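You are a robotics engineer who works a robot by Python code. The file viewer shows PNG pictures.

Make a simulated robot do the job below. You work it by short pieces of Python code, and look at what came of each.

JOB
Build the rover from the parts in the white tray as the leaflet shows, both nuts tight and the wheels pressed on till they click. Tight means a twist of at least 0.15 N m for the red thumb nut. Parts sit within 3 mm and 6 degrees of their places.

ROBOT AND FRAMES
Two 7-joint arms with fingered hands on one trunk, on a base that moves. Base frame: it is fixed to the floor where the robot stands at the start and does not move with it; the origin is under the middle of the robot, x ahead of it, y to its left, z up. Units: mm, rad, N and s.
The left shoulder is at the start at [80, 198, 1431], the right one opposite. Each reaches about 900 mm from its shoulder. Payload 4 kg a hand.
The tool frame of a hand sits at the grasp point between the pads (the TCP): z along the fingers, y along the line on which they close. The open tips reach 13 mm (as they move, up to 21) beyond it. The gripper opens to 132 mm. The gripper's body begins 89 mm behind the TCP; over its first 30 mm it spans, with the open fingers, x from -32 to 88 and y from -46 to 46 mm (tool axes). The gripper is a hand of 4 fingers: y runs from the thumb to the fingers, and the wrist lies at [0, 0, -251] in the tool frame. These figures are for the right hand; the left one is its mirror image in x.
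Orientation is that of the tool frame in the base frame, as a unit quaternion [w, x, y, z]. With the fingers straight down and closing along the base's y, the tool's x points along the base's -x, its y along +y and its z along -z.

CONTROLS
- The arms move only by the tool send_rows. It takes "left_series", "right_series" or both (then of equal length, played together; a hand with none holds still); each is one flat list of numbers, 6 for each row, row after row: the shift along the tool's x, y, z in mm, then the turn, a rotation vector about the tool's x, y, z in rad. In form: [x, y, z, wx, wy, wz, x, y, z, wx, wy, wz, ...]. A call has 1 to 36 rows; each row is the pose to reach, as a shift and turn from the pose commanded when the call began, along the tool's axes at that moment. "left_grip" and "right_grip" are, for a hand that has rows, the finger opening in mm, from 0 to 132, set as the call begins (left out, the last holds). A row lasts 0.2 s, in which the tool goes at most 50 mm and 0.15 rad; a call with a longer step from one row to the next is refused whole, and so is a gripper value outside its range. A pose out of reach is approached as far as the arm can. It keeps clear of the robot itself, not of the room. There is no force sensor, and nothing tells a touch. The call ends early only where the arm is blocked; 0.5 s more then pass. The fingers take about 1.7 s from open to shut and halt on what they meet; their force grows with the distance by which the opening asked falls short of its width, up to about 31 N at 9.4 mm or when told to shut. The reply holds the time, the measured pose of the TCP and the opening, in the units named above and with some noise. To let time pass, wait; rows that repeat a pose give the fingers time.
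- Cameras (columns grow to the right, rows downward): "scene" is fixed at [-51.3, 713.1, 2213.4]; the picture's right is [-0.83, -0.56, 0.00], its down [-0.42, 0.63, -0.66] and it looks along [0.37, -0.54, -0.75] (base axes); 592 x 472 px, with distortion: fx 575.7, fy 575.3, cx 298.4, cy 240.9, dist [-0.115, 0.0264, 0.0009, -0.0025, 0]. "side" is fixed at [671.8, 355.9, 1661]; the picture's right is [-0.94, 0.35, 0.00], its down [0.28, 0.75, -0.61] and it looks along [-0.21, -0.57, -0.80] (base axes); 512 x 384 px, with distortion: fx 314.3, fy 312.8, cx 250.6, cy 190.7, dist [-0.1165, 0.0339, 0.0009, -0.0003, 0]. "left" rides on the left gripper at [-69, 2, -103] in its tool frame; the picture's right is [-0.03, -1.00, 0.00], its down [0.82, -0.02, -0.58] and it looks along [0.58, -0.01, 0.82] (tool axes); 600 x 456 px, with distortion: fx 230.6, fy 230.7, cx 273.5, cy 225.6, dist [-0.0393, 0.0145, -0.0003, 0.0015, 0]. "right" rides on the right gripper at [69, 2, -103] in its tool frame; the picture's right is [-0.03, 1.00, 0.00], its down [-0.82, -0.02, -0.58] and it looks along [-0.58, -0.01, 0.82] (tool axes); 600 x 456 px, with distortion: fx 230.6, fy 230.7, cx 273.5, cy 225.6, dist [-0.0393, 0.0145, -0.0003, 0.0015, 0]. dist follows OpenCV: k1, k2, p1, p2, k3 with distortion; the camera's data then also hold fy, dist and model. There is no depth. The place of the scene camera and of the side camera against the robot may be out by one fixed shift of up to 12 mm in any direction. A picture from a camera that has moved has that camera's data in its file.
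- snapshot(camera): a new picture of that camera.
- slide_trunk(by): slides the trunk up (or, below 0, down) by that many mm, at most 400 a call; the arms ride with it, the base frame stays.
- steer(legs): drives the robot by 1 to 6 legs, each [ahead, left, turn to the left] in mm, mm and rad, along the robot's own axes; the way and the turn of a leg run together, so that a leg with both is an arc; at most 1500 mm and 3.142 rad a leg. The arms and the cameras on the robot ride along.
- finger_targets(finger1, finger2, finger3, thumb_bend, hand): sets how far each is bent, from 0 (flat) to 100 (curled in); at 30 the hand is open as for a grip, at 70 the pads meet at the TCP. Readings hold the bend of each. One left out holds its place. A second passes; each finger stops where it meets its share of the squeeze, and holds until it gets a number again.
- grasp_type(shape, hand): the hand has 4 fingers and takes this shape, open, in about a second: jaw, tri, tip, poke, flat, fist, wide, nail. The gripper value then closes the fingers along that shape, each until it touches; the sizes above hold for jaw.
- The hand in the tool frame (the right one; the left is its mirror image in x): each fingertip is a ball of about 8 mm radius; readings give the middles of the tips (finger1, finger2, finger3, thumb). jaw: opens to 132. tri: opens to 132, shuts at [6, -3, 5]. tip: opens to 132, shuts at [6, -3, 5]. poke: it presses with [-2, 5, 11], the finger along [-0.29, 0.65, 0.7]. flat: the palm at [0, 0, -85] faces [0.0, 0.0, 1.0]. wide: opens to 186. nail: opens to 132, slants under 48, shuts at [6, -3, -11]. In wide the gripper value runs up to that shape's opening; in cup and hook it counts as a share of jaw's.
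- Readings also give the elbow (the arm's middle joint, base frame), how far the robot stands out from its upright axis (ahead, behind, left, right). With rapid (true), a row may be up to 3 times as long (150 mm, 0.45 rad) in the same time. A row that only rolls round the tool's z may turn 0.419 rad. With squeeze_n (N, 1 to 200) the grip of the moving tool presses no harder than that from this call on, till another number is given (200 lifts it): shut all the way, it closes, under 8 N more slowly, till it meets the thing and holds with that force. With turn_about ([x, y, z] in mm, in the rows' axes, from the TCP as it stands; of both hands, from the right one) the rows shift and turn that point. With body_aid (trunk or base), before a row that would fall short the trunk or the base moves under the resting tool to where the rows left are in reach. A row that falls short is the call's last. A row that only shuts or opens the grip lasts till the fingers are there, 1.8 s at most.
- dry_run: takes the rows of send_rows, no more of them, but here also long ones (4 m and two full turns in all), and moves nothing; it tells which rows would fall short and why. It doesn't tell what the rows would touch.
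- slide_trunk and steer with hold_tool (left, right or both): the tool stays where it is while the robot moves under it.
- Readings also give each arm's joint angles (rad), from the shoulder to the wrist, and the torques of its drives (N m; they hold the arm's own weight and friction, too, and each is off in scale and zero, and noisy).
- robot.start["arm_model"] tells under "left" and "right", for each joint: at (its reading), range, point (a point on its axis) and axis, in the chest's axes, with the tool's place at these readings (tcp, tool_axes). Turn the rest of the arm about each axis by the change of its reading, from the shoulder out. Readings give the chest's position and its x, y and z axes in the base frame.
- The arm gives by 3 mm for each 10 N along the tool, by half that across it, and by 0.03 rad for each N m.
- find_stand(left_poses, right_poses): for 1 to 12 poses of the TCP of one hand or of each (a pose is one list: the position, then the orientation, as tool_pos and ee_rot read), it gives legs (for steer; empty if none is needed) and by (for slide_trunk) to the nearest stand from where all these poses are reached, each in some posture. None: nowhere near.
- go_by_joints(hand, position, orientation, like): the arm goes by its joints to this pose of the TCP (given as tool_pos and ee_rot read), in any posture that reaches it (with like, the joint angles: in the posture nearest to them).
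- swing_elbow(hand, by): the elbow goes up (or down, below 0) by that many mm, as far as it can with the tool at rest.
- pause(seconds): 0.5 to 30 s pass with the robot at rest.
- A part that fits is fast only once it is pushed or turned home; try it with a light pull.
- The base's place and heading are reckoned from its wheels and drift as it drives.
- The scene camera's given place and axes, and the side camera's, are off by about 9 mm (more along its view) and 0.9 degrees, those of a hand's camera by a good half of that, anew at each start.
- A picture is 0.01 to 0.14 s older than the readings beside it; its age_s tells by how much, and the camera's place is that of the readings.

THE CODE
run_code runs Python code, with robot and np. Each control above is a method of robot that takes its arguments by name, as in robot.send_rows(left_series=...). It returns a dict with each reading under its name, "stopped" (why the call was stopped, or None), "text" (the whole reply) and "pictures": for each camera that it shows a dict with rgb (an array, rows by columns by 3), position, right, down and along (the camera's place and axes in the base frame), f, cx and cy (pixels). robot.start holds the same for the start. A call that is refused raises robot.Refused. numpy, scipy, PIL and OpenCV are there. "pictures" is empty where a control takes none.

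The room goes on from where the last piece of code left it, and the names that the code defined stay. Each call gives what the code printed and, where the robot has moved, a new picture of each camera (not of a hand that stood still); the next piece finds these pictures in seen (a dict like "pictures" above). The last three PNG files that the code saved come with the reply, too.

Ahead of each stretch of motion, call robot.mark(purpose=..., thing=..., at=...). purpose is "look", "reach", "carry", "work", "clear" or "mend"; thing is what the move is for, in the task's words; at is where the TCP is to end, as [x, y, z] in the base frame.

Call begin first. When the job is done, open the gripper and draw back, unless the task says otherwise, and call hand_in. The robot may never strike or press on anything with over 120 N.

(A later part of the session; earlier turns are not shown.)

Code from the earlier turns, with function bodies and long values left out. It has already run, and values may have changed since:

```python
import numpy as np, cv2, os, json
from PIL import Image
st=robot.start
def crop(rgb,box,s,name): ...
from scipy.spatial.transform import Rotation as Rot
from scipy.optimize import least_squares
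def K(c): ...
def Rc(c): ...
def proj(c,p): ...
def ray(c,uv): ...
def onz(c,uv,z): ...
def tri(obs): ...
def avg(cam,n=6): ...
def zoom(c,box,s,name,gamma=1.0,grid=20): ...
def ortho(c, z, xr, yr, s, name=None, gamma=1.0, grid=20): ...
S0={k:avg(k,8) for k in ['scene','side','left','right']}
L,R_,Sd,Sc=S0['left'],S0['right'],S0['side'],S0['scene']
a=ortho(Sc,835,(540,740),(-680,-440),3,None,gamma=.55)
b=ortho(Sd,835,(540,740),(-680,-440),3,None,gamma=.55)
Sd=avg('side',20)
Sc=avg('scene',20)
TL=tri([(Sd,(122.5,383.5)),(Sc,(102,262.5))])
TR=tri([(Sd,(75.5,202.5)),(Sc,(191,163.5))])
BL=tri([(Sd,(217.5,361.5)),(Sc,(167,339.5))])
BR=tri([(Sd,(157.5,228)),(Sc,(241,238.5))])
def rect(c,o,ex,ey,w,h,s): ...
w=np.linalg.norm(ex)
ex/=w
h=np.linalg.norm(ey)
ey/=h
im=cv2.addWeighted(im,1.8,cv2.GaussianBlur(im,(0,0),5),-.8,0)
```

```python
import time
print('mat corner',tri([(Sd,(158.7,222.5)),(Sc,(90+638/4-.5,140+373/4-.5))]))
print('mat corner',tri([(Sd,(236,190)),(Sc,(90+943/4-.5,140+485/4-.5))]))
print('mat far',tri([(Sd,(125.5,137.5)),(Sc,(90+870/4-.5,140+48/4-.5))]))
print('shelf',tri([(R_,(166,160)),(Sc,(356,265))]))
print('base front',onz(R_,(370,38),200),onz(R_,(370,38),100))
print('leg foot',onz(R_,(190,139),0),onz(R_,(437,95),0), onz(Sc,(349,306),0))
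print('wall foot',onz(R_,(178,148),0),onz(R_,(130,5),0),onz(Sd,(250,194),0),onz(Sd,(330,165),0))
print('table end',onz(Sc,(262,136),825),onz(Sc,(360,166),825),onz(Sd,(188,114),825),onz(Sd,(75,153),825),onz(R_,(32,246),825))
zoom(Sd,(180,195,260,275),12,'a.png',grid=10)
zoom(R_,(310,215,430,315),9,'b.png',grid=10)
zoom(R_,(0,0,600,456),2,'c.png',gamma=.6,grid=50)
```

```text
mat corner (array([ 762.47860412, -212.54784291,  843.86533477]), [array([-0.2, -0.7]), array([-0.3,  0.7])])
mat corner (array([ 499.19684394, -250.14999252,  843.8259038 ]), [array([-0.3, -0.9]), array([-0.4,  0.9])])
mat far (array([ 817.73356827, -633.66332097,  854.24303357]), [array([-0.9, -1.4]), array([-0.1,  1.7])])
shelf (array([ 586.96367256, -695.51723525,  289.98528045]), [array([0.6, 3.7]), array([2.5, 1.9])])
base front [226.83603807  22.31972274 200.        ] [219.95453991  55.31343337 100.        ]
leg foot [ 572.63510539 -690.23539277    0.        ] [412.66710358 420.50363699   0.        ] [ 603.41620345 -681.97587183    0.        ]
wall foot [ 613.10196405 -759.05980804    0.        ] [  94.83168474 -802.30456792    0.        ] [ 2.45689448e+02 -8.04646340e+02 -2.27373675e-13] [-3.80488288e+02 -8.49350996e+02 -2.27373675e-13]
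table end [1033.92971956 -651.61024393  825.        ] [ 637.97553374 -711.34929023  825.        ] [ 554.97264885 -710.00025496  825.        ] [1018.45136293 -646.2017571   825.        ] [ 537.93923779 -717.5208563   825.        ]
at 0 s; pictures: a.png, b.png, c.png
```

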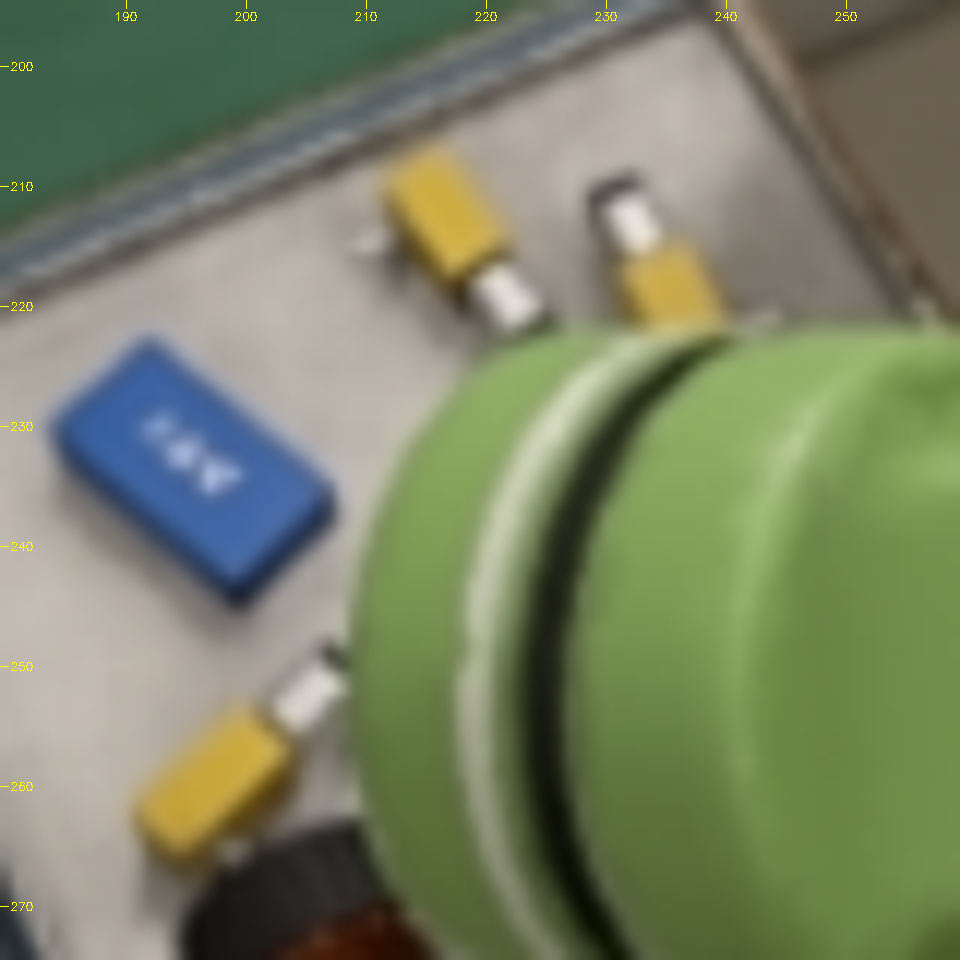

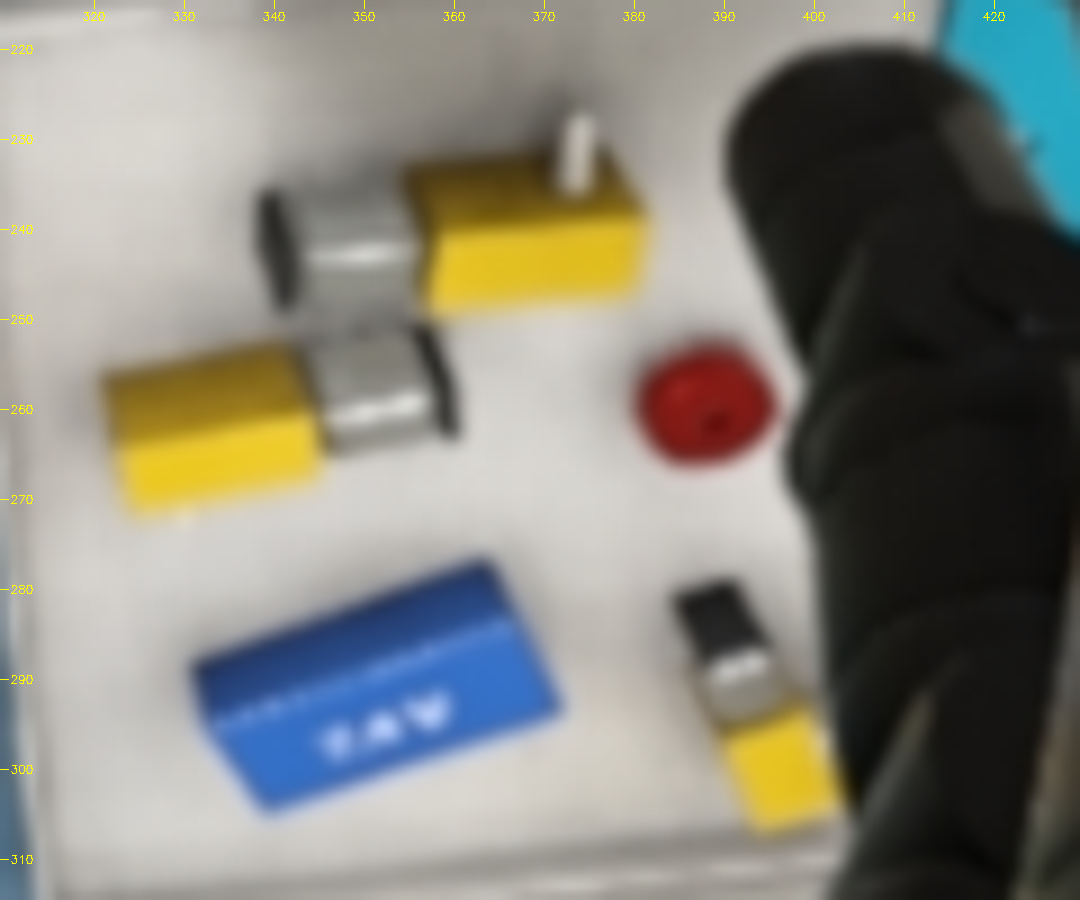

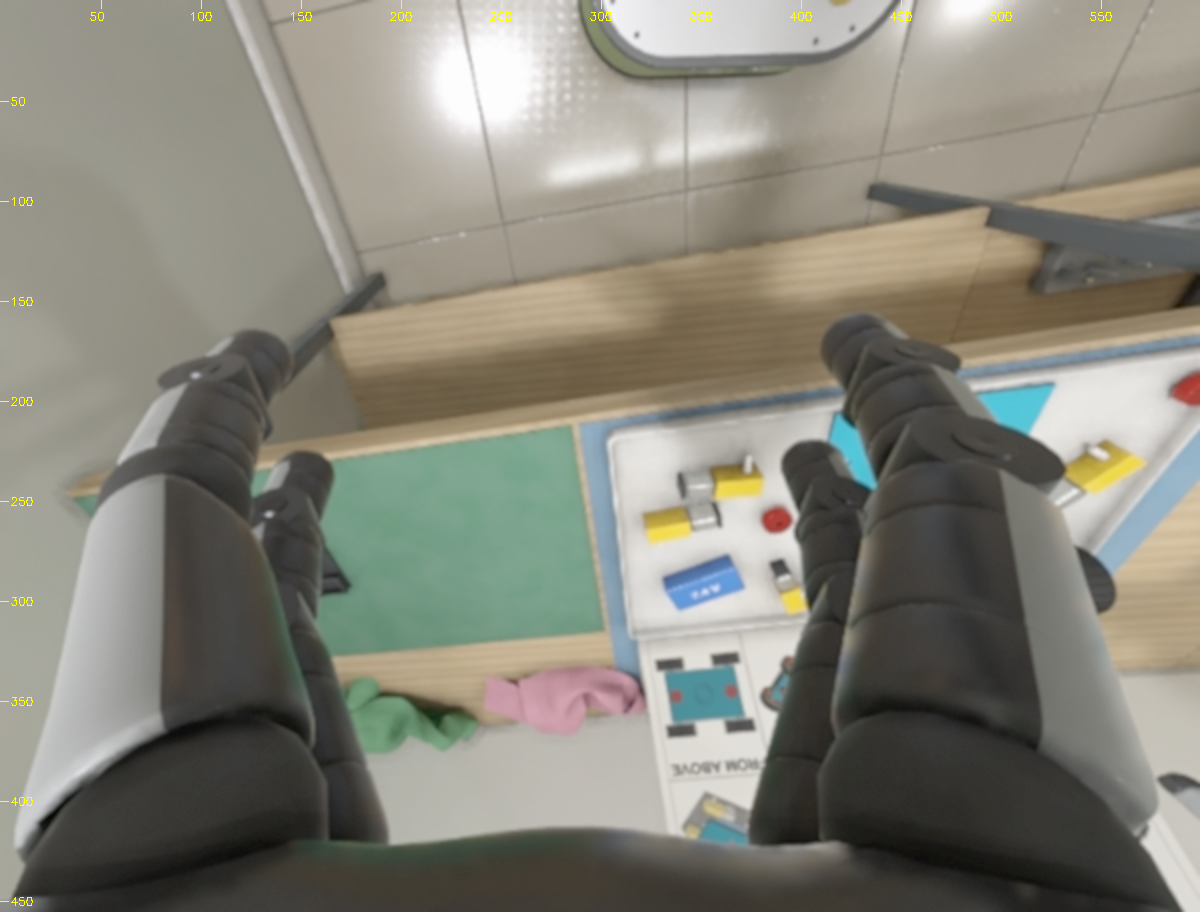

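```python
r=robot.snapshot(camera='right'); print(r.keys())
print(np.array([robot.snapshot(camera='right')['pictures']['right']['position'] for i in range(5)]))
AM=st['arm_model']
def T_(R,p):
    T=np.eye(4);T[:3,:3]=R;T[:3,3]=p;return T
def fk(h,q,pts=False):
    m=AM[h]; T=np.eye(4); P=[]
    for i in range(7):
        a=np.array(m['axis'][i]);a/=np.linalg.norm(a);p=np.array(m['point'][i])
        P.append(T[:3,:3]@p+T[:3,3])
        R=Rot.from_rotvec(a*(q[i]-m['at'][i])).as_matrix(); T=T@T_(R,p-R@p)
    T=T@T_(Rot.from_matrix(np.array(m['tool_axes']).T).as_matrix(),m['tcp'])
    return (T,np.array(P)) if pts else T
def ik(h,Tc,q0,w=3):
    rg=np.array(AM[h]['range']); q0=np.clip(q0,rg[:,0]+.02,rg[:,1]-.02)
    def f(q):
        T=fk(h,q); return np.r_[T[:3,3]-Tc[:3,3],300*Rot.from_matrix(T[:3,:3].T@Tc[:3,:3]).as_rotvec(),w*.1*(q-q0)]
    s=least_squares(f,q0,bounds=(rg[:,0]+.01,rg[:,1]-.01)); return s.x,np.linalg.norm(s.fun[:6])
TH=0.14
U=np.array([np.cos(TH),np.sin(TH),0]);V=np.array([-np.sin(TH),np.cos(TH),0]);Z=np.array([0,0,1.])
def uv(u,v,z): return u*U+v*V+z*Z
def Rdown(a):
    # hand down; tool x points along heading a (rad, base frame)
    x=np.array([np.cos(a),np.sin(a),0]);z=-Z;return np.c_[x,np.cross(z,x),z]
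def test(bu,bv,dz):
    C=T_(Rot.from_euler('z',TH).as_matrix(),uv(bu,bv,1430+dz)); Ci=np.linalg.inv(C)
    for n,h,p,a in [('chassis0','right',(632,-560,840),TH+np.pi/2),('chassis0b','right',(632,-560,840),TH+np.pi),('ch1','right',uv(560,-450,845),TH+np.pi/2),('ch1b','right',uv(560,-450,845),TH-np.pi/2),('batt','right',(670,-150,845),2.0),('deck','right',(510,5,870),np.pi),('nutA','right',(455,178,840),np.pi),
        ('M1','left',(530,145,845),0),('M2','left',(660,-65,845),0),('wh1','left',(635,178,860),np.pi/2),('wh1b','left',(635,178,860),-np.pi/2),('stud','left',uv(560,-390,880),0)]:
        q0=np.array(AM[h]['at']); 
        q,e=ik(h,Ci@T_(Rdown(a),p),q0); print(n,h,np.round(q,2),round(e,1))
test(110,-200,-120)
```

```text
dict_keys(['stopped', 'text', 'taken', 'pictures'])
[[ 290.6 -283.4 1126.6]
 [ 290.6 -283.4 1126.6]
 [ 290.6 -283.4 1126.6]
 [ 290.6 -283.4 1126.6]
 [ 290.6 -283.4 1126.6]]
chassis0 right [0.6  0.05 0.56 1.28 2.2  2.44 1.6 ] 0.0
chassis0b right [ 0.6  -0.03  0.75  1.14  2.26  2.36  0.09] 0.0
ch1 right [ 0.14 -0.11  0.53  1.57  2.04  2.64  1.9 ] 0.0
ch1b right [ 0.14 -0.36  1.03  1.19  2.26  2.36 -1.02] 0.0
batt right [-0.33  0.25  0.45  1.16  2.25  2.37  2.29] 0.0
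deck right [-0.8   0.16  0.55  1.25  2.12  2.56  1.49] 0.0
nutA right [-1.06  0.82  0.13  0.61  2.53  1.91  2.15] 0.0
M1 left [ 0.2   0.01  0.22  1.81  1.89  2.82 -0.02] 0.0
M2 left [-0.33  0.36  0.22  1.31  2.21  2.43  0.82] 0.0
wh1 left [-0.14 -0.4   1.65  0.04  2.39  1.25 -2.99] 191.7
wh1b left [ 0.19  0.25  0.44  1.23  2.17  2.48 -1.3 ] 0.0
stud left [-0.81  0.6   0.16  1.12  2.24  2.39  1.33] 0.0
at 0 s; pictures: none, as the robot has not moved
```

```python
robot.mark(purpose='reach',thing='chassis',at=[532,-415,1023])
r=robot.steer(legs=[[124,-192,0.14]]); print(r['text'])
r=robot.slide_trunk(by=-90,hold_tool='both'); print(r['text'])
```

```text
time: 1.9
left_tool_pos: [716.9, 68.2, 1026.0]
left_ee_rot: [0.001, -0.071, 0.997, -0.001]
left_opening: 131.8
left_shape: jaw
left_bend: [30.0, 30.0, 30.0, 30.0]
left_fingertips: [[-18.5, 74.0, 4.6], [17.7, 73.8, 4.4], [19.0, -74.2, 4.9], [-18.0, -74.4, 4.7]]
left_joint angles: [-0.059, 0.429, 0.565, 0.89, 2.222, 2.412, -2.429]
left_joint torques: [-0.33, 16.95, 12.48, 6.61, 0.02, -0.03, -0.12]
left_elbow: [417.5, 42.6, 1217.9]
right_tool_pos: [529.6, -413.6, 1026.3]
right_ee_rot: [0.001, -0.07, 0.998, -0.001]
right_opening: 131.9
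right_shape: jaw
right_bend: [30.0, 30.0, 30.0, 30.0]
right_fingertips: [[17.5, 73.9, 4.6], [-17.9, 73.2, 5.2], [-17.7, -74.4, 4.5], [17.8, -73.9, 5.5]]
right_joint angles: [0.305, -0.691, 1.173, 1.564, 1.902, 2.801, 0.024]
right_joint torques: [-0.48, 4.57, 8.95, 5.75, -0.03, -0.19, -0.05]
right_elbow: [246.2, -370.5, 1170.4]
trunk travel left (down, up): [-840.0, 0.0]
robot x, y, heading: [135.3, -186.0, 0.145]
stands out: [705.0, 275.0, 275.0, 365.0]
chest position: [134.7, -181.7, 1430.9]
chest axes: [[0.99, 0.141, 0.0002], [-0.141, 0.99, -0.0027], [-0.0006, 0.0026, 1.0]]
time: 2.8
left_tool_pos: [720.8, 66.0, 1024.1]
left_ee_rot: [0.0, -0.071, 0.997, -0.001]
left_opening: 131.8
left_shape: jaw
left_bend: [30.0, 30.0, 30.0, 30.0]
left_fingertips: [[-18.5, 74.0, 4.6], [17.7, 73.8, 4.4], [19.0, -74.2, 4.9], [-18.0, -74.4, 4.7]]
left_joint angles: [-0.061, 0.443, 0.546, 0.911, 2.199, 2.443, -2.452]
left_joint torques: [-0.09, 16.65, 11.97, 6.11, -0.02, -0.07, -0.06]
left_elbow: [419.6, 38.8, 1211.2]
right_tool_pos: [532.0, -414.9, 1024.5]
right_ee_rot: [0.0, -0.07, 0.998, 0.0]
right_opening: 131.9
right_shape: jaw
right_bend: [30.0, 30.0, 30.0, 30.0]
right_fingertips: [[17.5, 73.9, 4.6], [-17.9, 73.2, 5.2], [-17.7, -74.4, 4.5], [17.8, -73.9, 5.5]]
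right_joint angles: [0.305, -0.7, 1.199, 1.552, 1.881, 2.822, 0.007]
right_joint torques: [-0.91, 4.77, 8.9, 5.32, -0.01, -0.12, -0.03]
right_elbow: [247.8, -367.3, 1166.2]
right hand out of reach, approached as far as the arm can: row 1
trunk travel left (down, up): [-832.0, 8.0]
robot x, y, heading: [135.6, -186.3, 0.145]
stands out: [709.0, 275.0, 275.0, 368.0]
chest position: [139.7, -182.9, 1426.1]
chest axes: [[0.99, 0.1409, -0.0021], [-0.1409, 0.99, 0.0001], [0.0021, 0.0002, 1.0]]
at 3 s; pictures: scene, right, left, side
```

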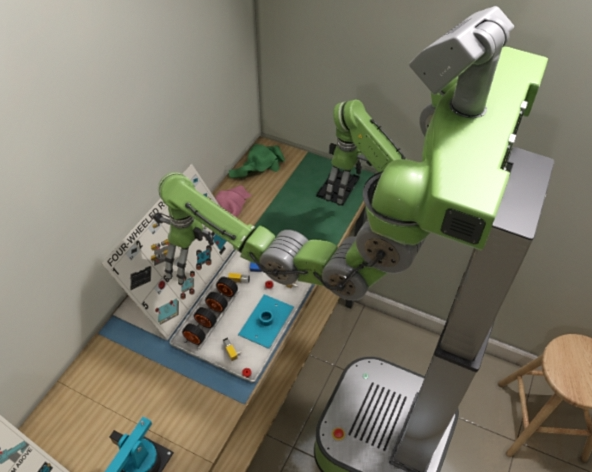

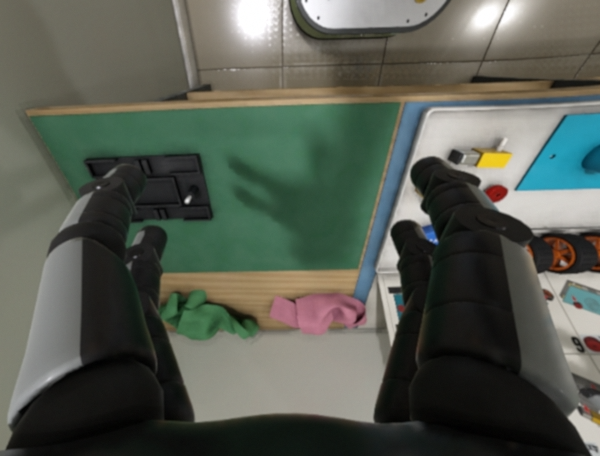

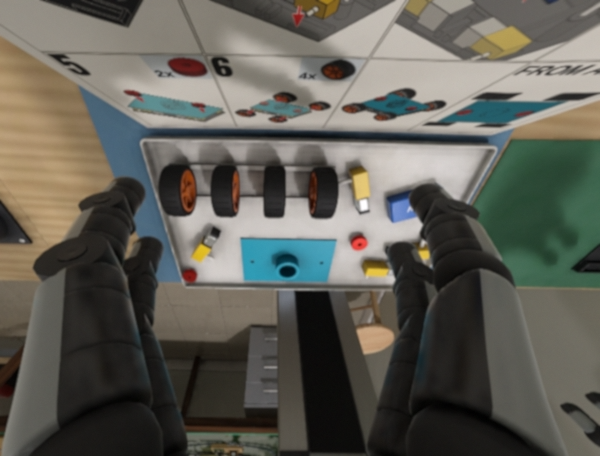

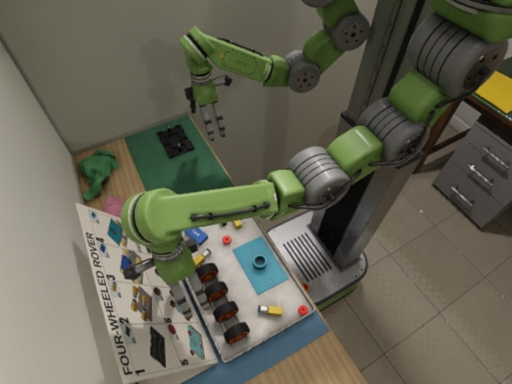

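```python
last=r
S1={k:avg(k,8) for k in ['scene','side','left','right']}
zoom(S1['left'],(130,125,450,300),4.5,'a.png',gamma=.8)
zoom(S1['left'],(60,0,600,135),2.8,'b.png')
zoom(S1['right'],(70,135,230,235),9,'c.png',gamma=.5,grid=10)
```

```text
at 3 s; pictures: a.png, b.png, c.png
```

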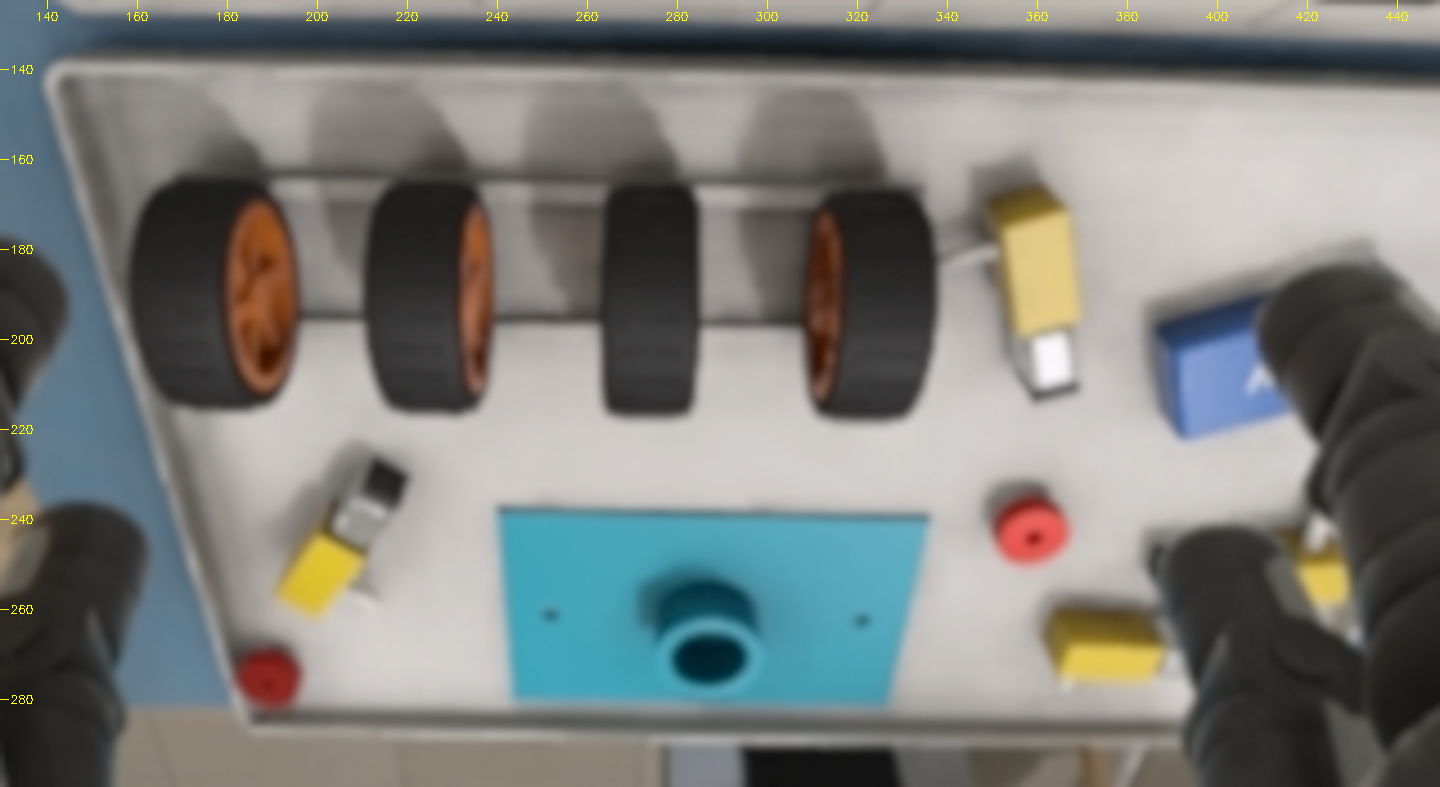

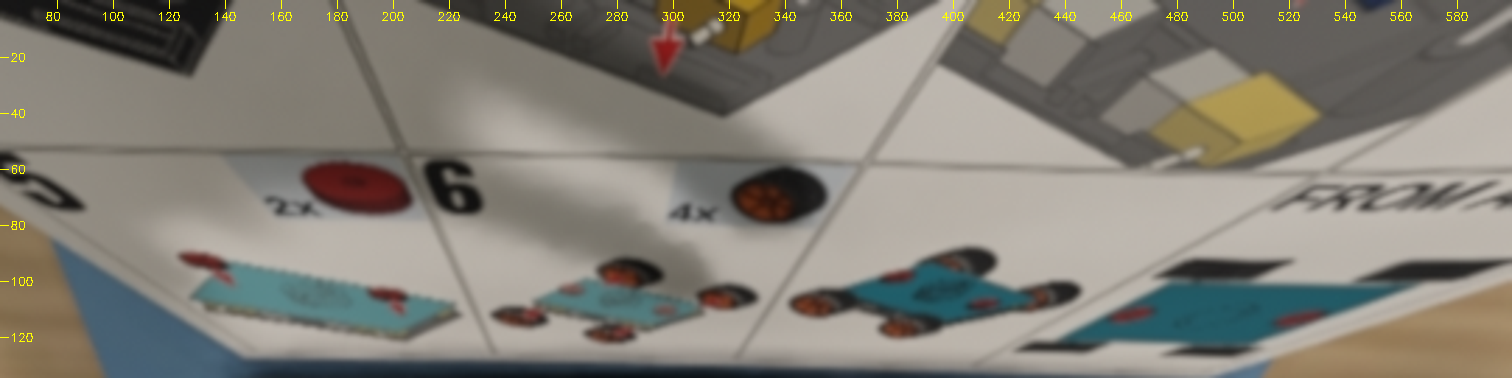

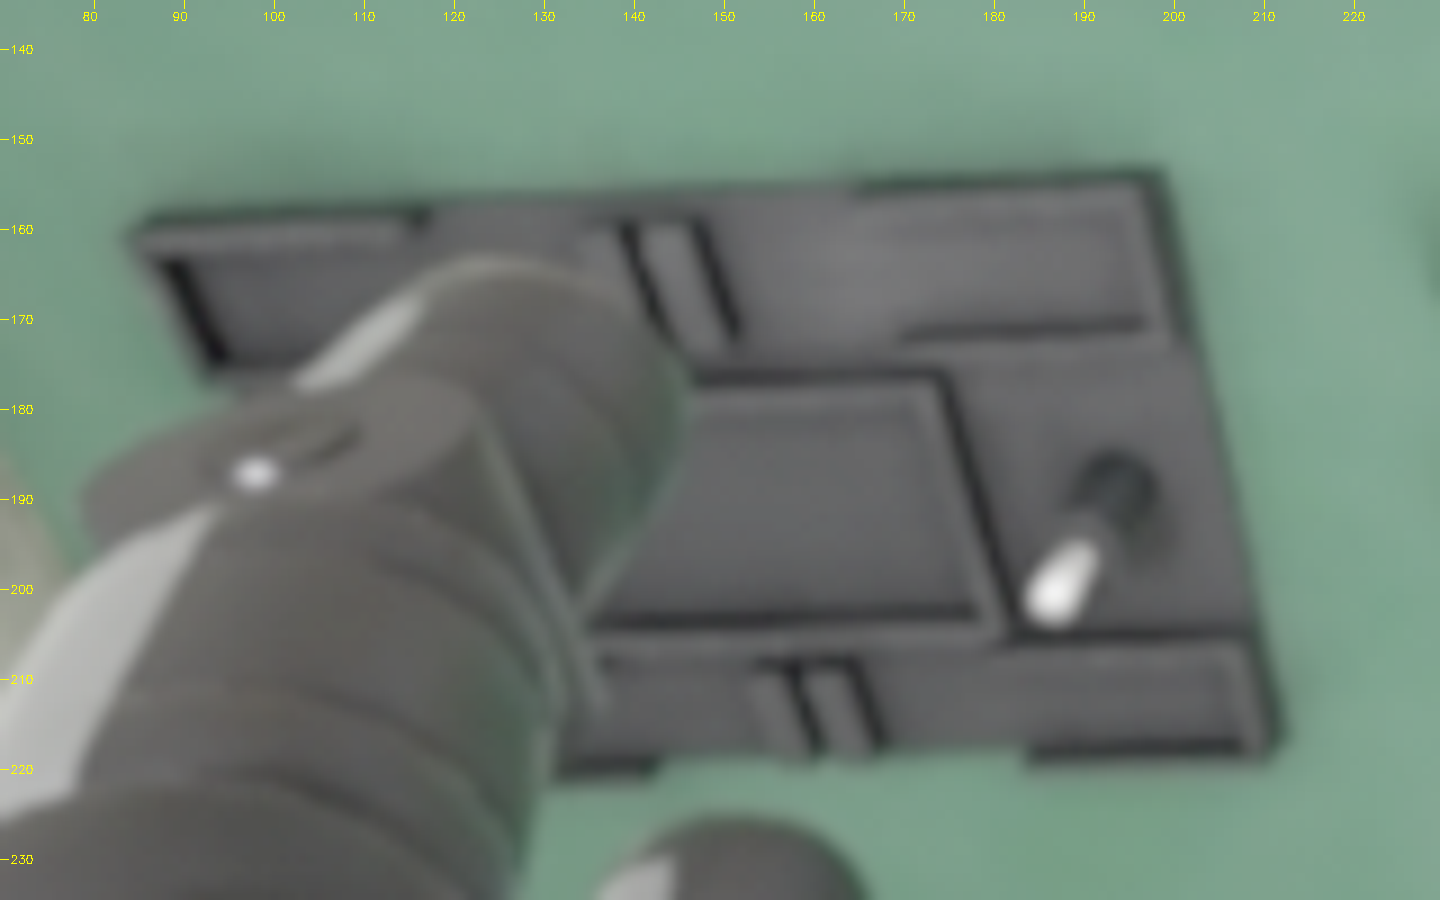

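```python
Lc=S1['left']
o=TL[0]+np.array([0,-12,-22.])
im=rect(Lc,o+90*ey,ex,ey,w,h-80,3.6); Image.fromarray(im).save('a.png')
zoom(Lc,(220,0,600,70),4,'b.png',gamma=.8)
zoom(S1['right'],(430,100,600,300),6,'c.png',gamma=.7)
```

```text
at 3 s; pictures: a.png, b.png, c.png
```

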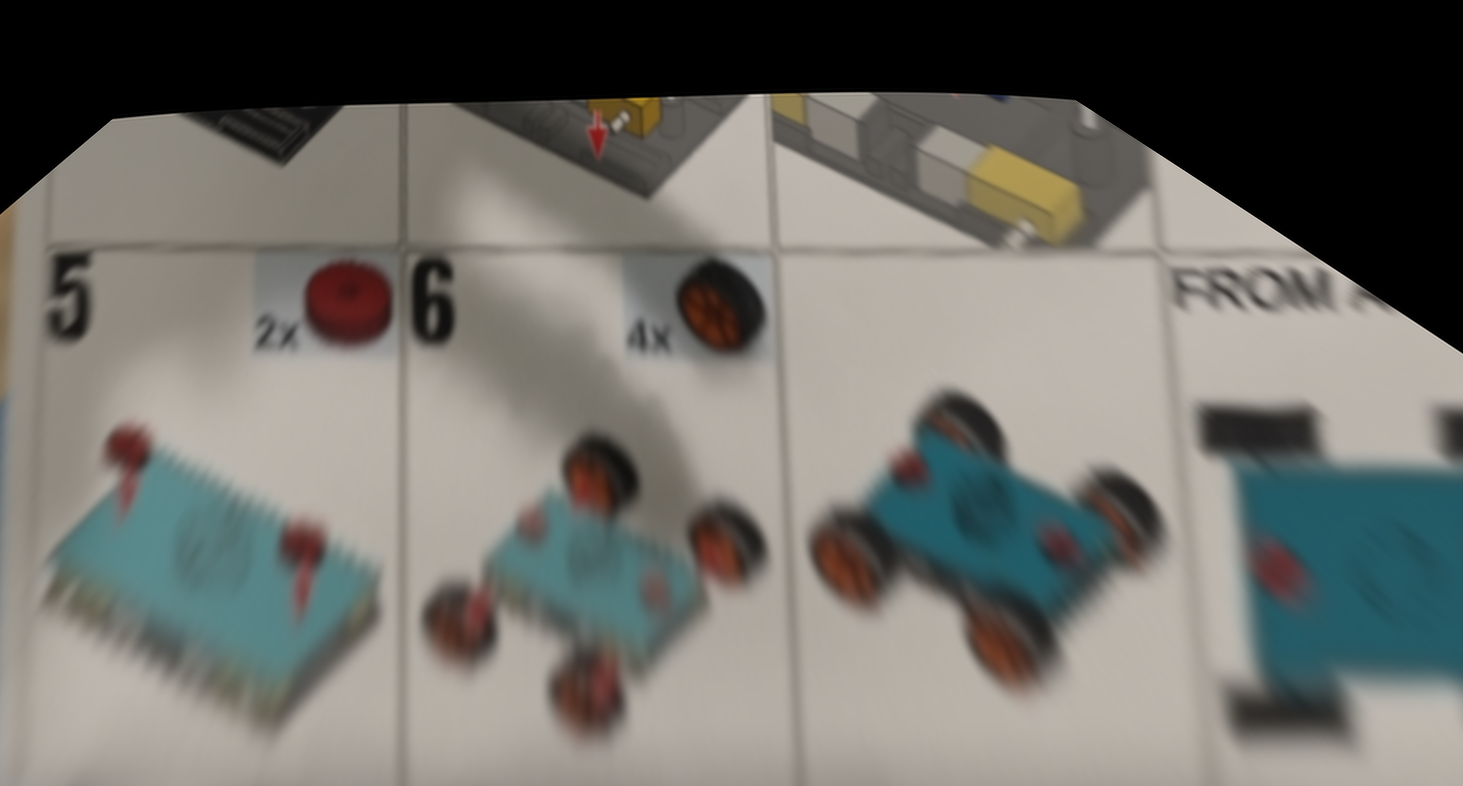

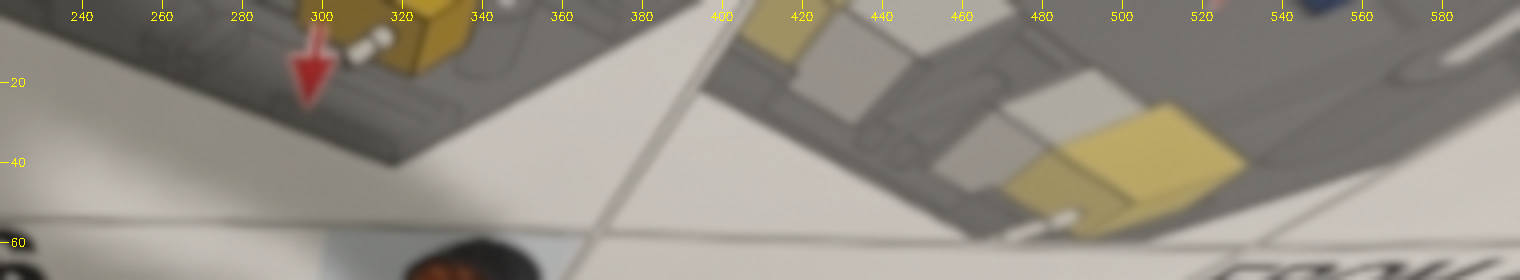

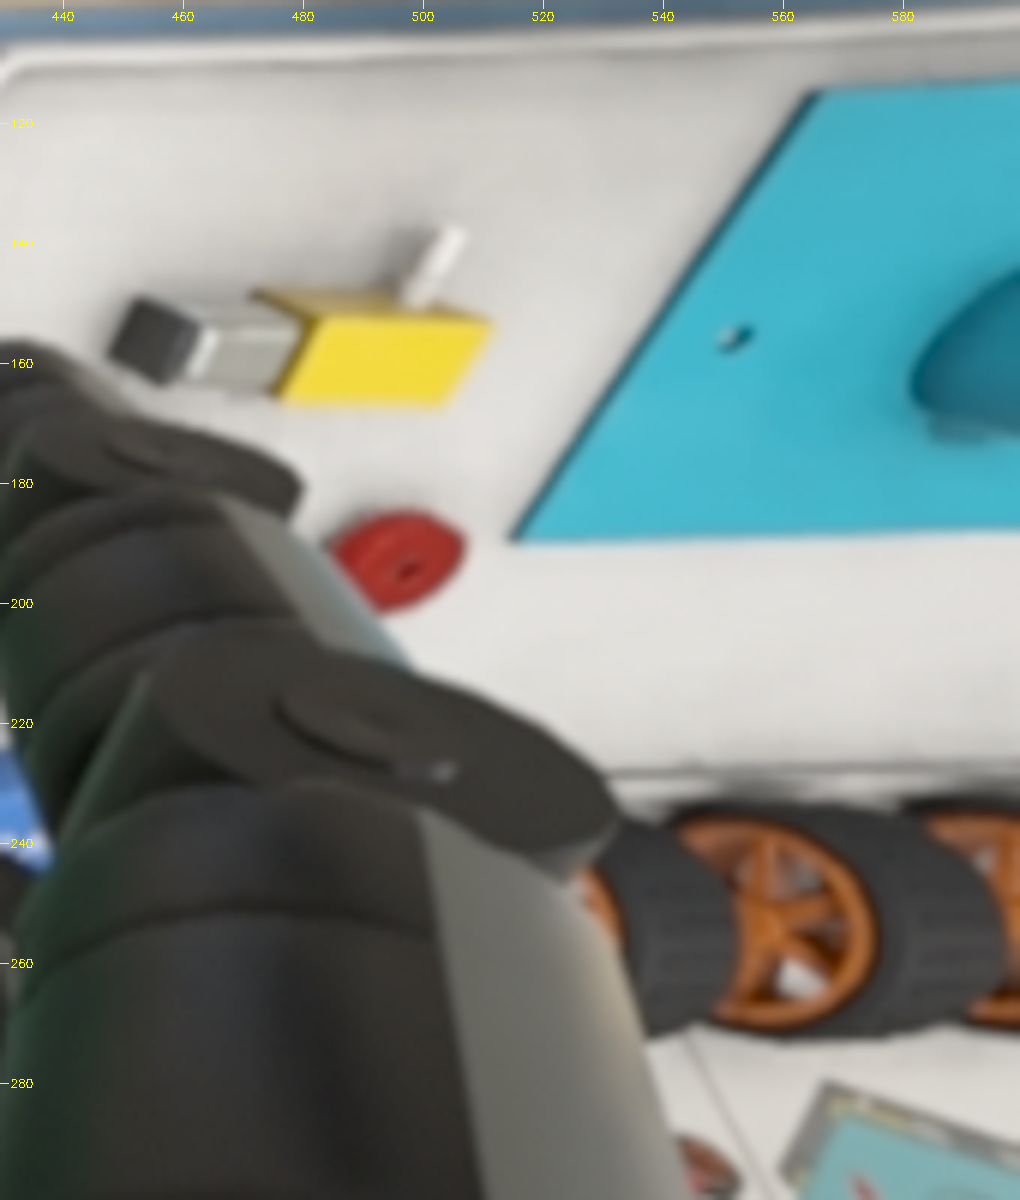

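```python
def pose_of(r,h):
    q=np.array(r[h+'_ee_rot'],float); return T_(Rot.from_quat(np.r_[q[1:],q[0]]).as_matrix(),r[h+'_tool_pos'])
def camT(c):
    R=Rot.from_matrix(Rc(c).T).as_matrix(); return T_(R,c['position'])
inv=np.linalg.inv
for h in ['left','right']:
    for rr,S in [(st,S0),(last,S1)]:
        X=inv(pose_of(rr,h))@camT(S[h]); print(h,np.round(X[:3,3],2),np.round(X[:3,:3].T,4).tolist())
def overlay_tips(c,h,rr,name,box,s):
    im=zoom(c,box,s,None,gamma=.7)
    X=XN[h]; cc=dict(c); cc['position']=X[:3,3]; cc['right'],cc['down'],cc['along']=X[:3,:3].T
    for t in rr[h+'_fingertips']:
        t=np.array(t); d=t-X[:3,3]; d/=np.linalg.norm(d); a=np.cross(d,[1,0,0]);a/=np.linalg.norm(a);b=np.cross(d,a)
        pts=proj(cc,[t+8*(np.cos(k)*a+np.sin(k)*b) for k in np.linspace(0,6.283,40)])
        cv2.polylines(im,[np.int32((pts-box[:2]+.5)*s)],True,(255,0,0),1)
    Image.fromarray(im).save(name)
XN={}
for h in ['left','right']:
    Xs=[inv(pose_of(rr,h))@camT(S[h]) for rr,S in [(st,S0),(last,S1)]]
    XN[h]=T_(Rot.from_matrix([x[:3,:3] for x in Xs]).mean().as_matrix(),np.mean([x[:3,3] for x in Xs],0))
overlay_tips(S1['left'],'left',last,'a.png',(70,150,500,300),3.4)
overlay_tips(S1['right'],'right',last,'b.png',(70,140,500,290),3.4)
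```

```text
left [ -70.29    2.2  -104.44] [[-0.0253, -0.9997, 0.0014], [0.8162, -0.0215, -0.5773], [0.5772, -0.0135, 0.8165]]
left [ -68.76    1.06 -103.31] [[-0.0246, -0.9997, 0.0022], [0.8143, -0.0213, -0.58], [0.5799, -0.0125, 0.8146]]
right [  68.91    2.41 -102.66] [[-0.0251, 0.9997, 0.0027], [-0.8146, -0.0189, -0.5797], [-0.5794, -0.0167, 0.8149]]
right [  68.52    0.37 -102.6 ] [[-0.023, 0.9997, 0.0008], [-0.8169, -0.0183, -0.5765], [-0.5764, -0.0139, 0.8171]]
at 3 s; pictures: a.png, b.png
```

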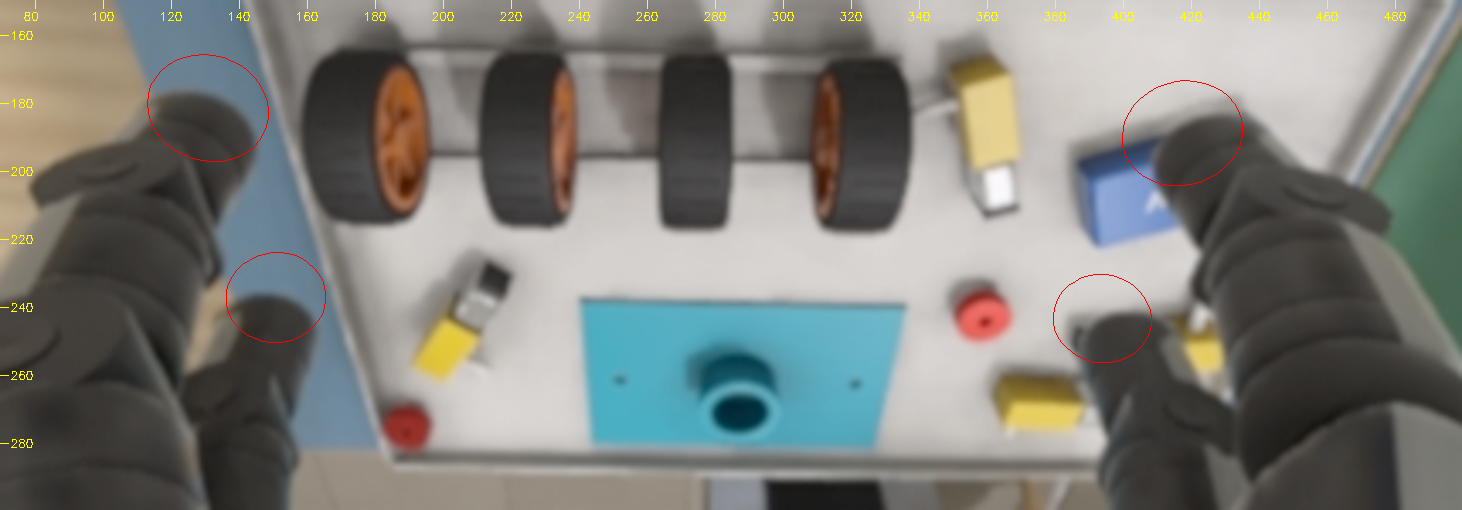

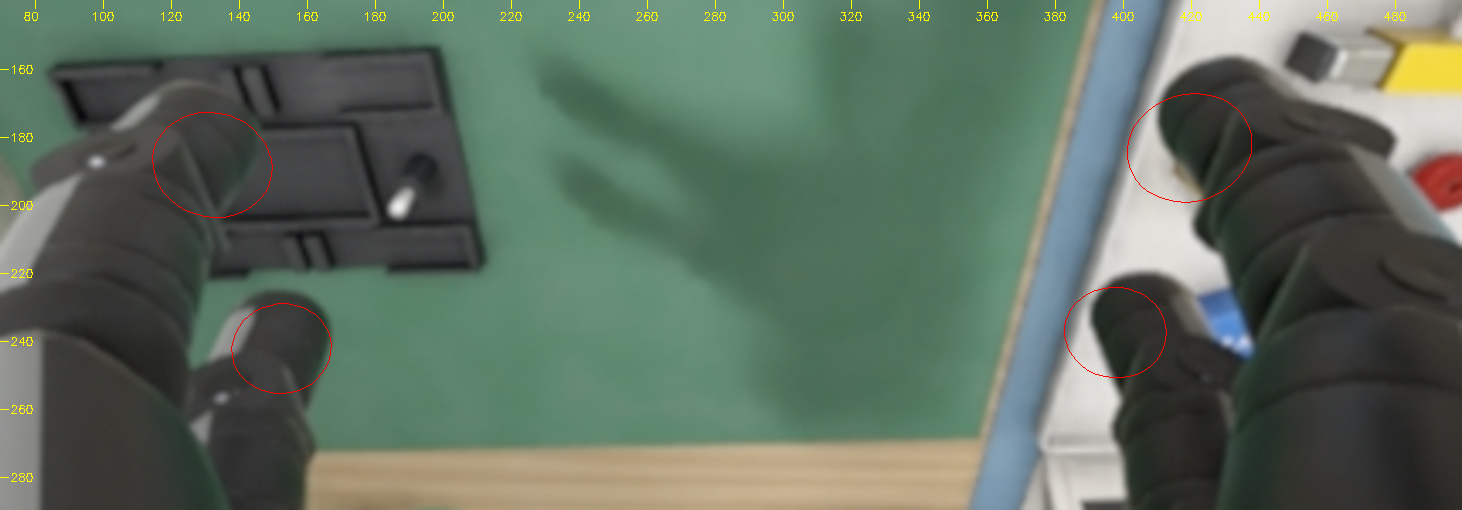

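```python
import pickle
LOG=[]   # all stops: readings + cameras
cmd={h:pose_of(last,h) for h in ['left','right']}
for h in cmd: cmd[h][:3,:3]=Rdown(np.pi+0.141)
def P_(R,p): return T_(R,np.array(p,float))
def tf(p): p=np.asarray(p); return np.stack([p@U,p@V,p[...,2]],-1)
def rotang(A,B): return np.linalg.norm(Rot.from_matrix(A[:3,:3].T@B[:3,:3]).as_rotvec())
def path(T0,wps,v=45,w=0.135,sm=1.6,n=None):
    """wps: list of T or (T,v). returns list of poses, one per row, corners rounded."""
    Ts=[T0];ts=[0.]
    for x in wps:
        T,vv=(x if isinstance(x,tuple) else (x,v))
        d=max(np.linalg.norm(T[:3,3]-Ts[-1][:3,3])/vv,rotang(Ts[-1],T)/w,1e-3)
        Ts.append(T);ts.append(ts[-1]+d)
    ts=np.array(ts); N=n or int(np.ceil(ts[-1]+sm-1e-6)); ts*= (N-sm)/ts[-1] if N>sm else 1
    ps=np.array([T[:3,3] for T in Ts]); qs=Rot.from_matrix([T[:3,:3] for T in Ts])
    from scipy.spatial.transform import Slerp
    sl=Slerp(ts,qs); out=[]
    for k in range(1,N+1):
        tt=np.clip(np.linspace(k-sm,k,15),0,ts[-1])
        p=np.array([np.interp(tt,ts,ps[:,i]).mean() for i in range(3)])
        out.append(T_(sl(tt).mean().as_matrix(),p))
    out[-1]=Ts[-1]
    return out
def series(T0,Ts):
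    s=[]
    for T in Ts:
        D=inv(T0)@T; s+=list(D[:3,3])+list(Rot.from_matrix(D[:3,:3]).as_rotvec())
    return [float(round(x,5)) for x in s]
def brief(r,hs=('left','right')):
    for h in hs:
        M=pose_of(r,h); D=M[:3,3]-cmd[h][:3,3]; a=Rot.from_matrix(M[:3,:3]@cmd[h][:3,:3].T).as_rotvec()
        print(h,'uvz',np.round(tf(M[:3,3]),1),'meas-cmd',np.round(tf(D),1),np.round(tf(a),3),'open',r[h+'_opening'],'q',np.round(r[h+'_joint angles'],2).tolist(),'tau',r[h+'_joint torques'])
    ex_=[l for l in r['text'].split('\n') if ':' not in l or l.split(':')[0] not in r]
    print('t',r['time'],'stopped',r['stopped'],ex_, 'trunk',r.get('trunk travel left (down, up)'))
def send(left=None,right=None,lg=None,rg=None,dry=False,quiet=False,**kw):
    global last
    rows={'left':left,'right':right}; rows={h:list(x) for h,x in rows.items() if x is not None}
    N=max(len(x) for x in rows.values())
    for h in rows: rows[h]+= [rows[h][-1]]*(N-len(rows[h]))
    for i in range(0,N,36):
        a={h+'_series':series(cmd[h],rows[h][i:i+36]) for h in rows}
        if dry:
            d=robot.dry_run(**a); print(d['text']); return d
        if i==0:
            if lg is not None: a['left_grip']=lg
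            if rg is not None: a['right_grip']=rg
        r=robot.send_rows(**a,**kw); last=r
        for h in rows: cmd[h]=rows[h][min(i+35,N-1)]
        LOG.append({'r':{k:v for k,v in r.items() if k!='pictures'},'cmd':{h:cmd[h].copy() for h in cmd},'cams':{k:{a:b for a,b in c.items() if a!='rgb'} for k,c in r['pictures'].items()}})
        if r['stopped'] or 'out of reach' in r['text']:
            print('!!!',r['text']); break
    if not quiet: brief(r,tuple(rows))
    return r
VIEWS={'left':[],'right':[]}
def look(h,tag='',n=6):
    c=avg(h,n); c['tag']=tag; c['r']={k:v for k,v in last.items() if k!='pictures'}; c['h']=h; VIEWS[h].append(c); return c
for h in VIEWS:
    for S,rr,t in [(S0,st,'start'),(S1,last,'stand')]:
        c=S[h]; c['tag']=t; c['r']={k:v for k,v in rr.items() if k!='pictures'}; c['h']=h; VIEWS[h].append(c)
Rr=S1['right']
print(tf(onz(Rr,[(198,154),(212,218),(84,161),(193.5,189)],828)))
T1=P_(Rdown(TH+np.pi/2),uv(548,-545,935))
rows=path(cmd['right'],[T1]); print(len(rows))
d=send(right=rows,dry=True)
```

```text
[[ 494.32782427 -586.25460754  828.        ]
 [ 594.76479182 -585.2435705   828.        ]
 [ 498.72261045 -744.28324723  828.        ]
 [ 544.52298596 -603.27608038  828.        ]]
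14
every row is in reach
right fingertips at the last pose, as now bent (base frame): [[688.0, -436.0, 930.0], [693.0, -471.0, 930.0], [547.0, -492.0, 930.0], [542.0, -457.0, 930.0]]
at 3 s; pictures: scene, side
```

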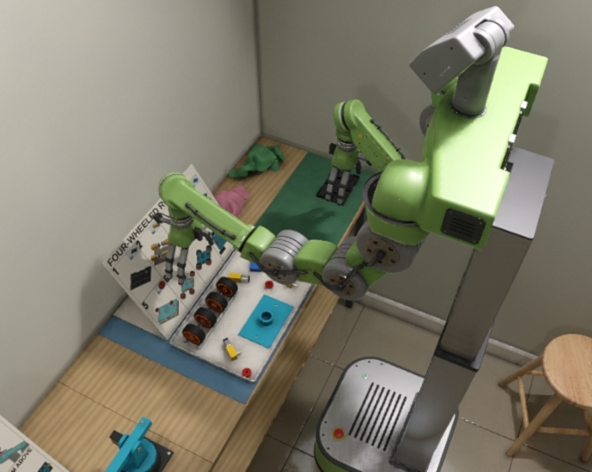

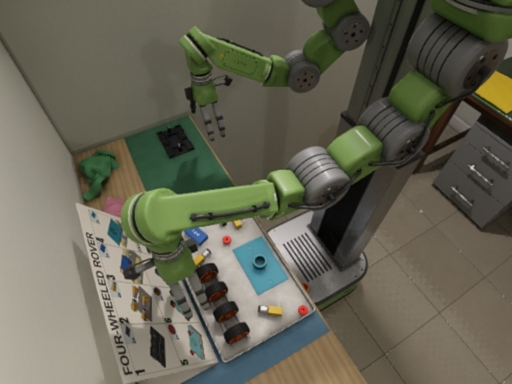

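```python
T1=P_(Rdown(TH+np.pi/2),uv(546,-575,930))
robot.mark(purpose='reach',thing='chassis',at=list(T1[:3,3]))
r=send(right=path(cmd['right'],[T1]))
c=look('right','ch1')
zoom(c,(150,100,420,330),5,'a.png',gamma=.5,grid=10)
X=inv(cmd['right'])@camT(c); print(np.round(X[:3,3],2),np.round(X[:3,:3].T,4).tolist())
X=inv(pose_of(r,'right'))@camT(c); print(np.round(X[:3,3],2),np.round(X[:3,:3].T,4).tolist())
print(r['pictures']['right']['position'],c['position'])
```

```text
right uvz [ 547.1 -575.4  931. ] meas-cmd [ 1.1 -0.4  1. ] [0.005 0.007 0.   ] open 131.9 q [0.46, -0.08, 0.55, 1.41, 2.22, 2.41, 1.76] tau [-0.75, 9.6, 9.3, 5.93, -0.09, 0.03, -0.06]
t 6.7 stopped None [] trunk [-832.0, 8.0]
[  68.83    3.04 -103.8 ] [[-0.0239, 0.9997, 0.0074], [-0.8178, -0.0153, -0.5753], [-0.575, -0.0198, 0.8179]]
[  69.69    1.29 -102.48] [[-0.024, 0.9997, 0.0006], [-0.8151, -0.0192, -0.579], [-0.5789, -0.0143, 0.8153]]
Traceback (most recent call last):
  File "code13", line 9, in <module>
    print(r['pictures']['right']['position'],c['position'])
          ~~~~~~~~~~~~~^^^^^^^^^
KeyError: 'right'
at 7 s; pictures: scene, right, side, a.png
```

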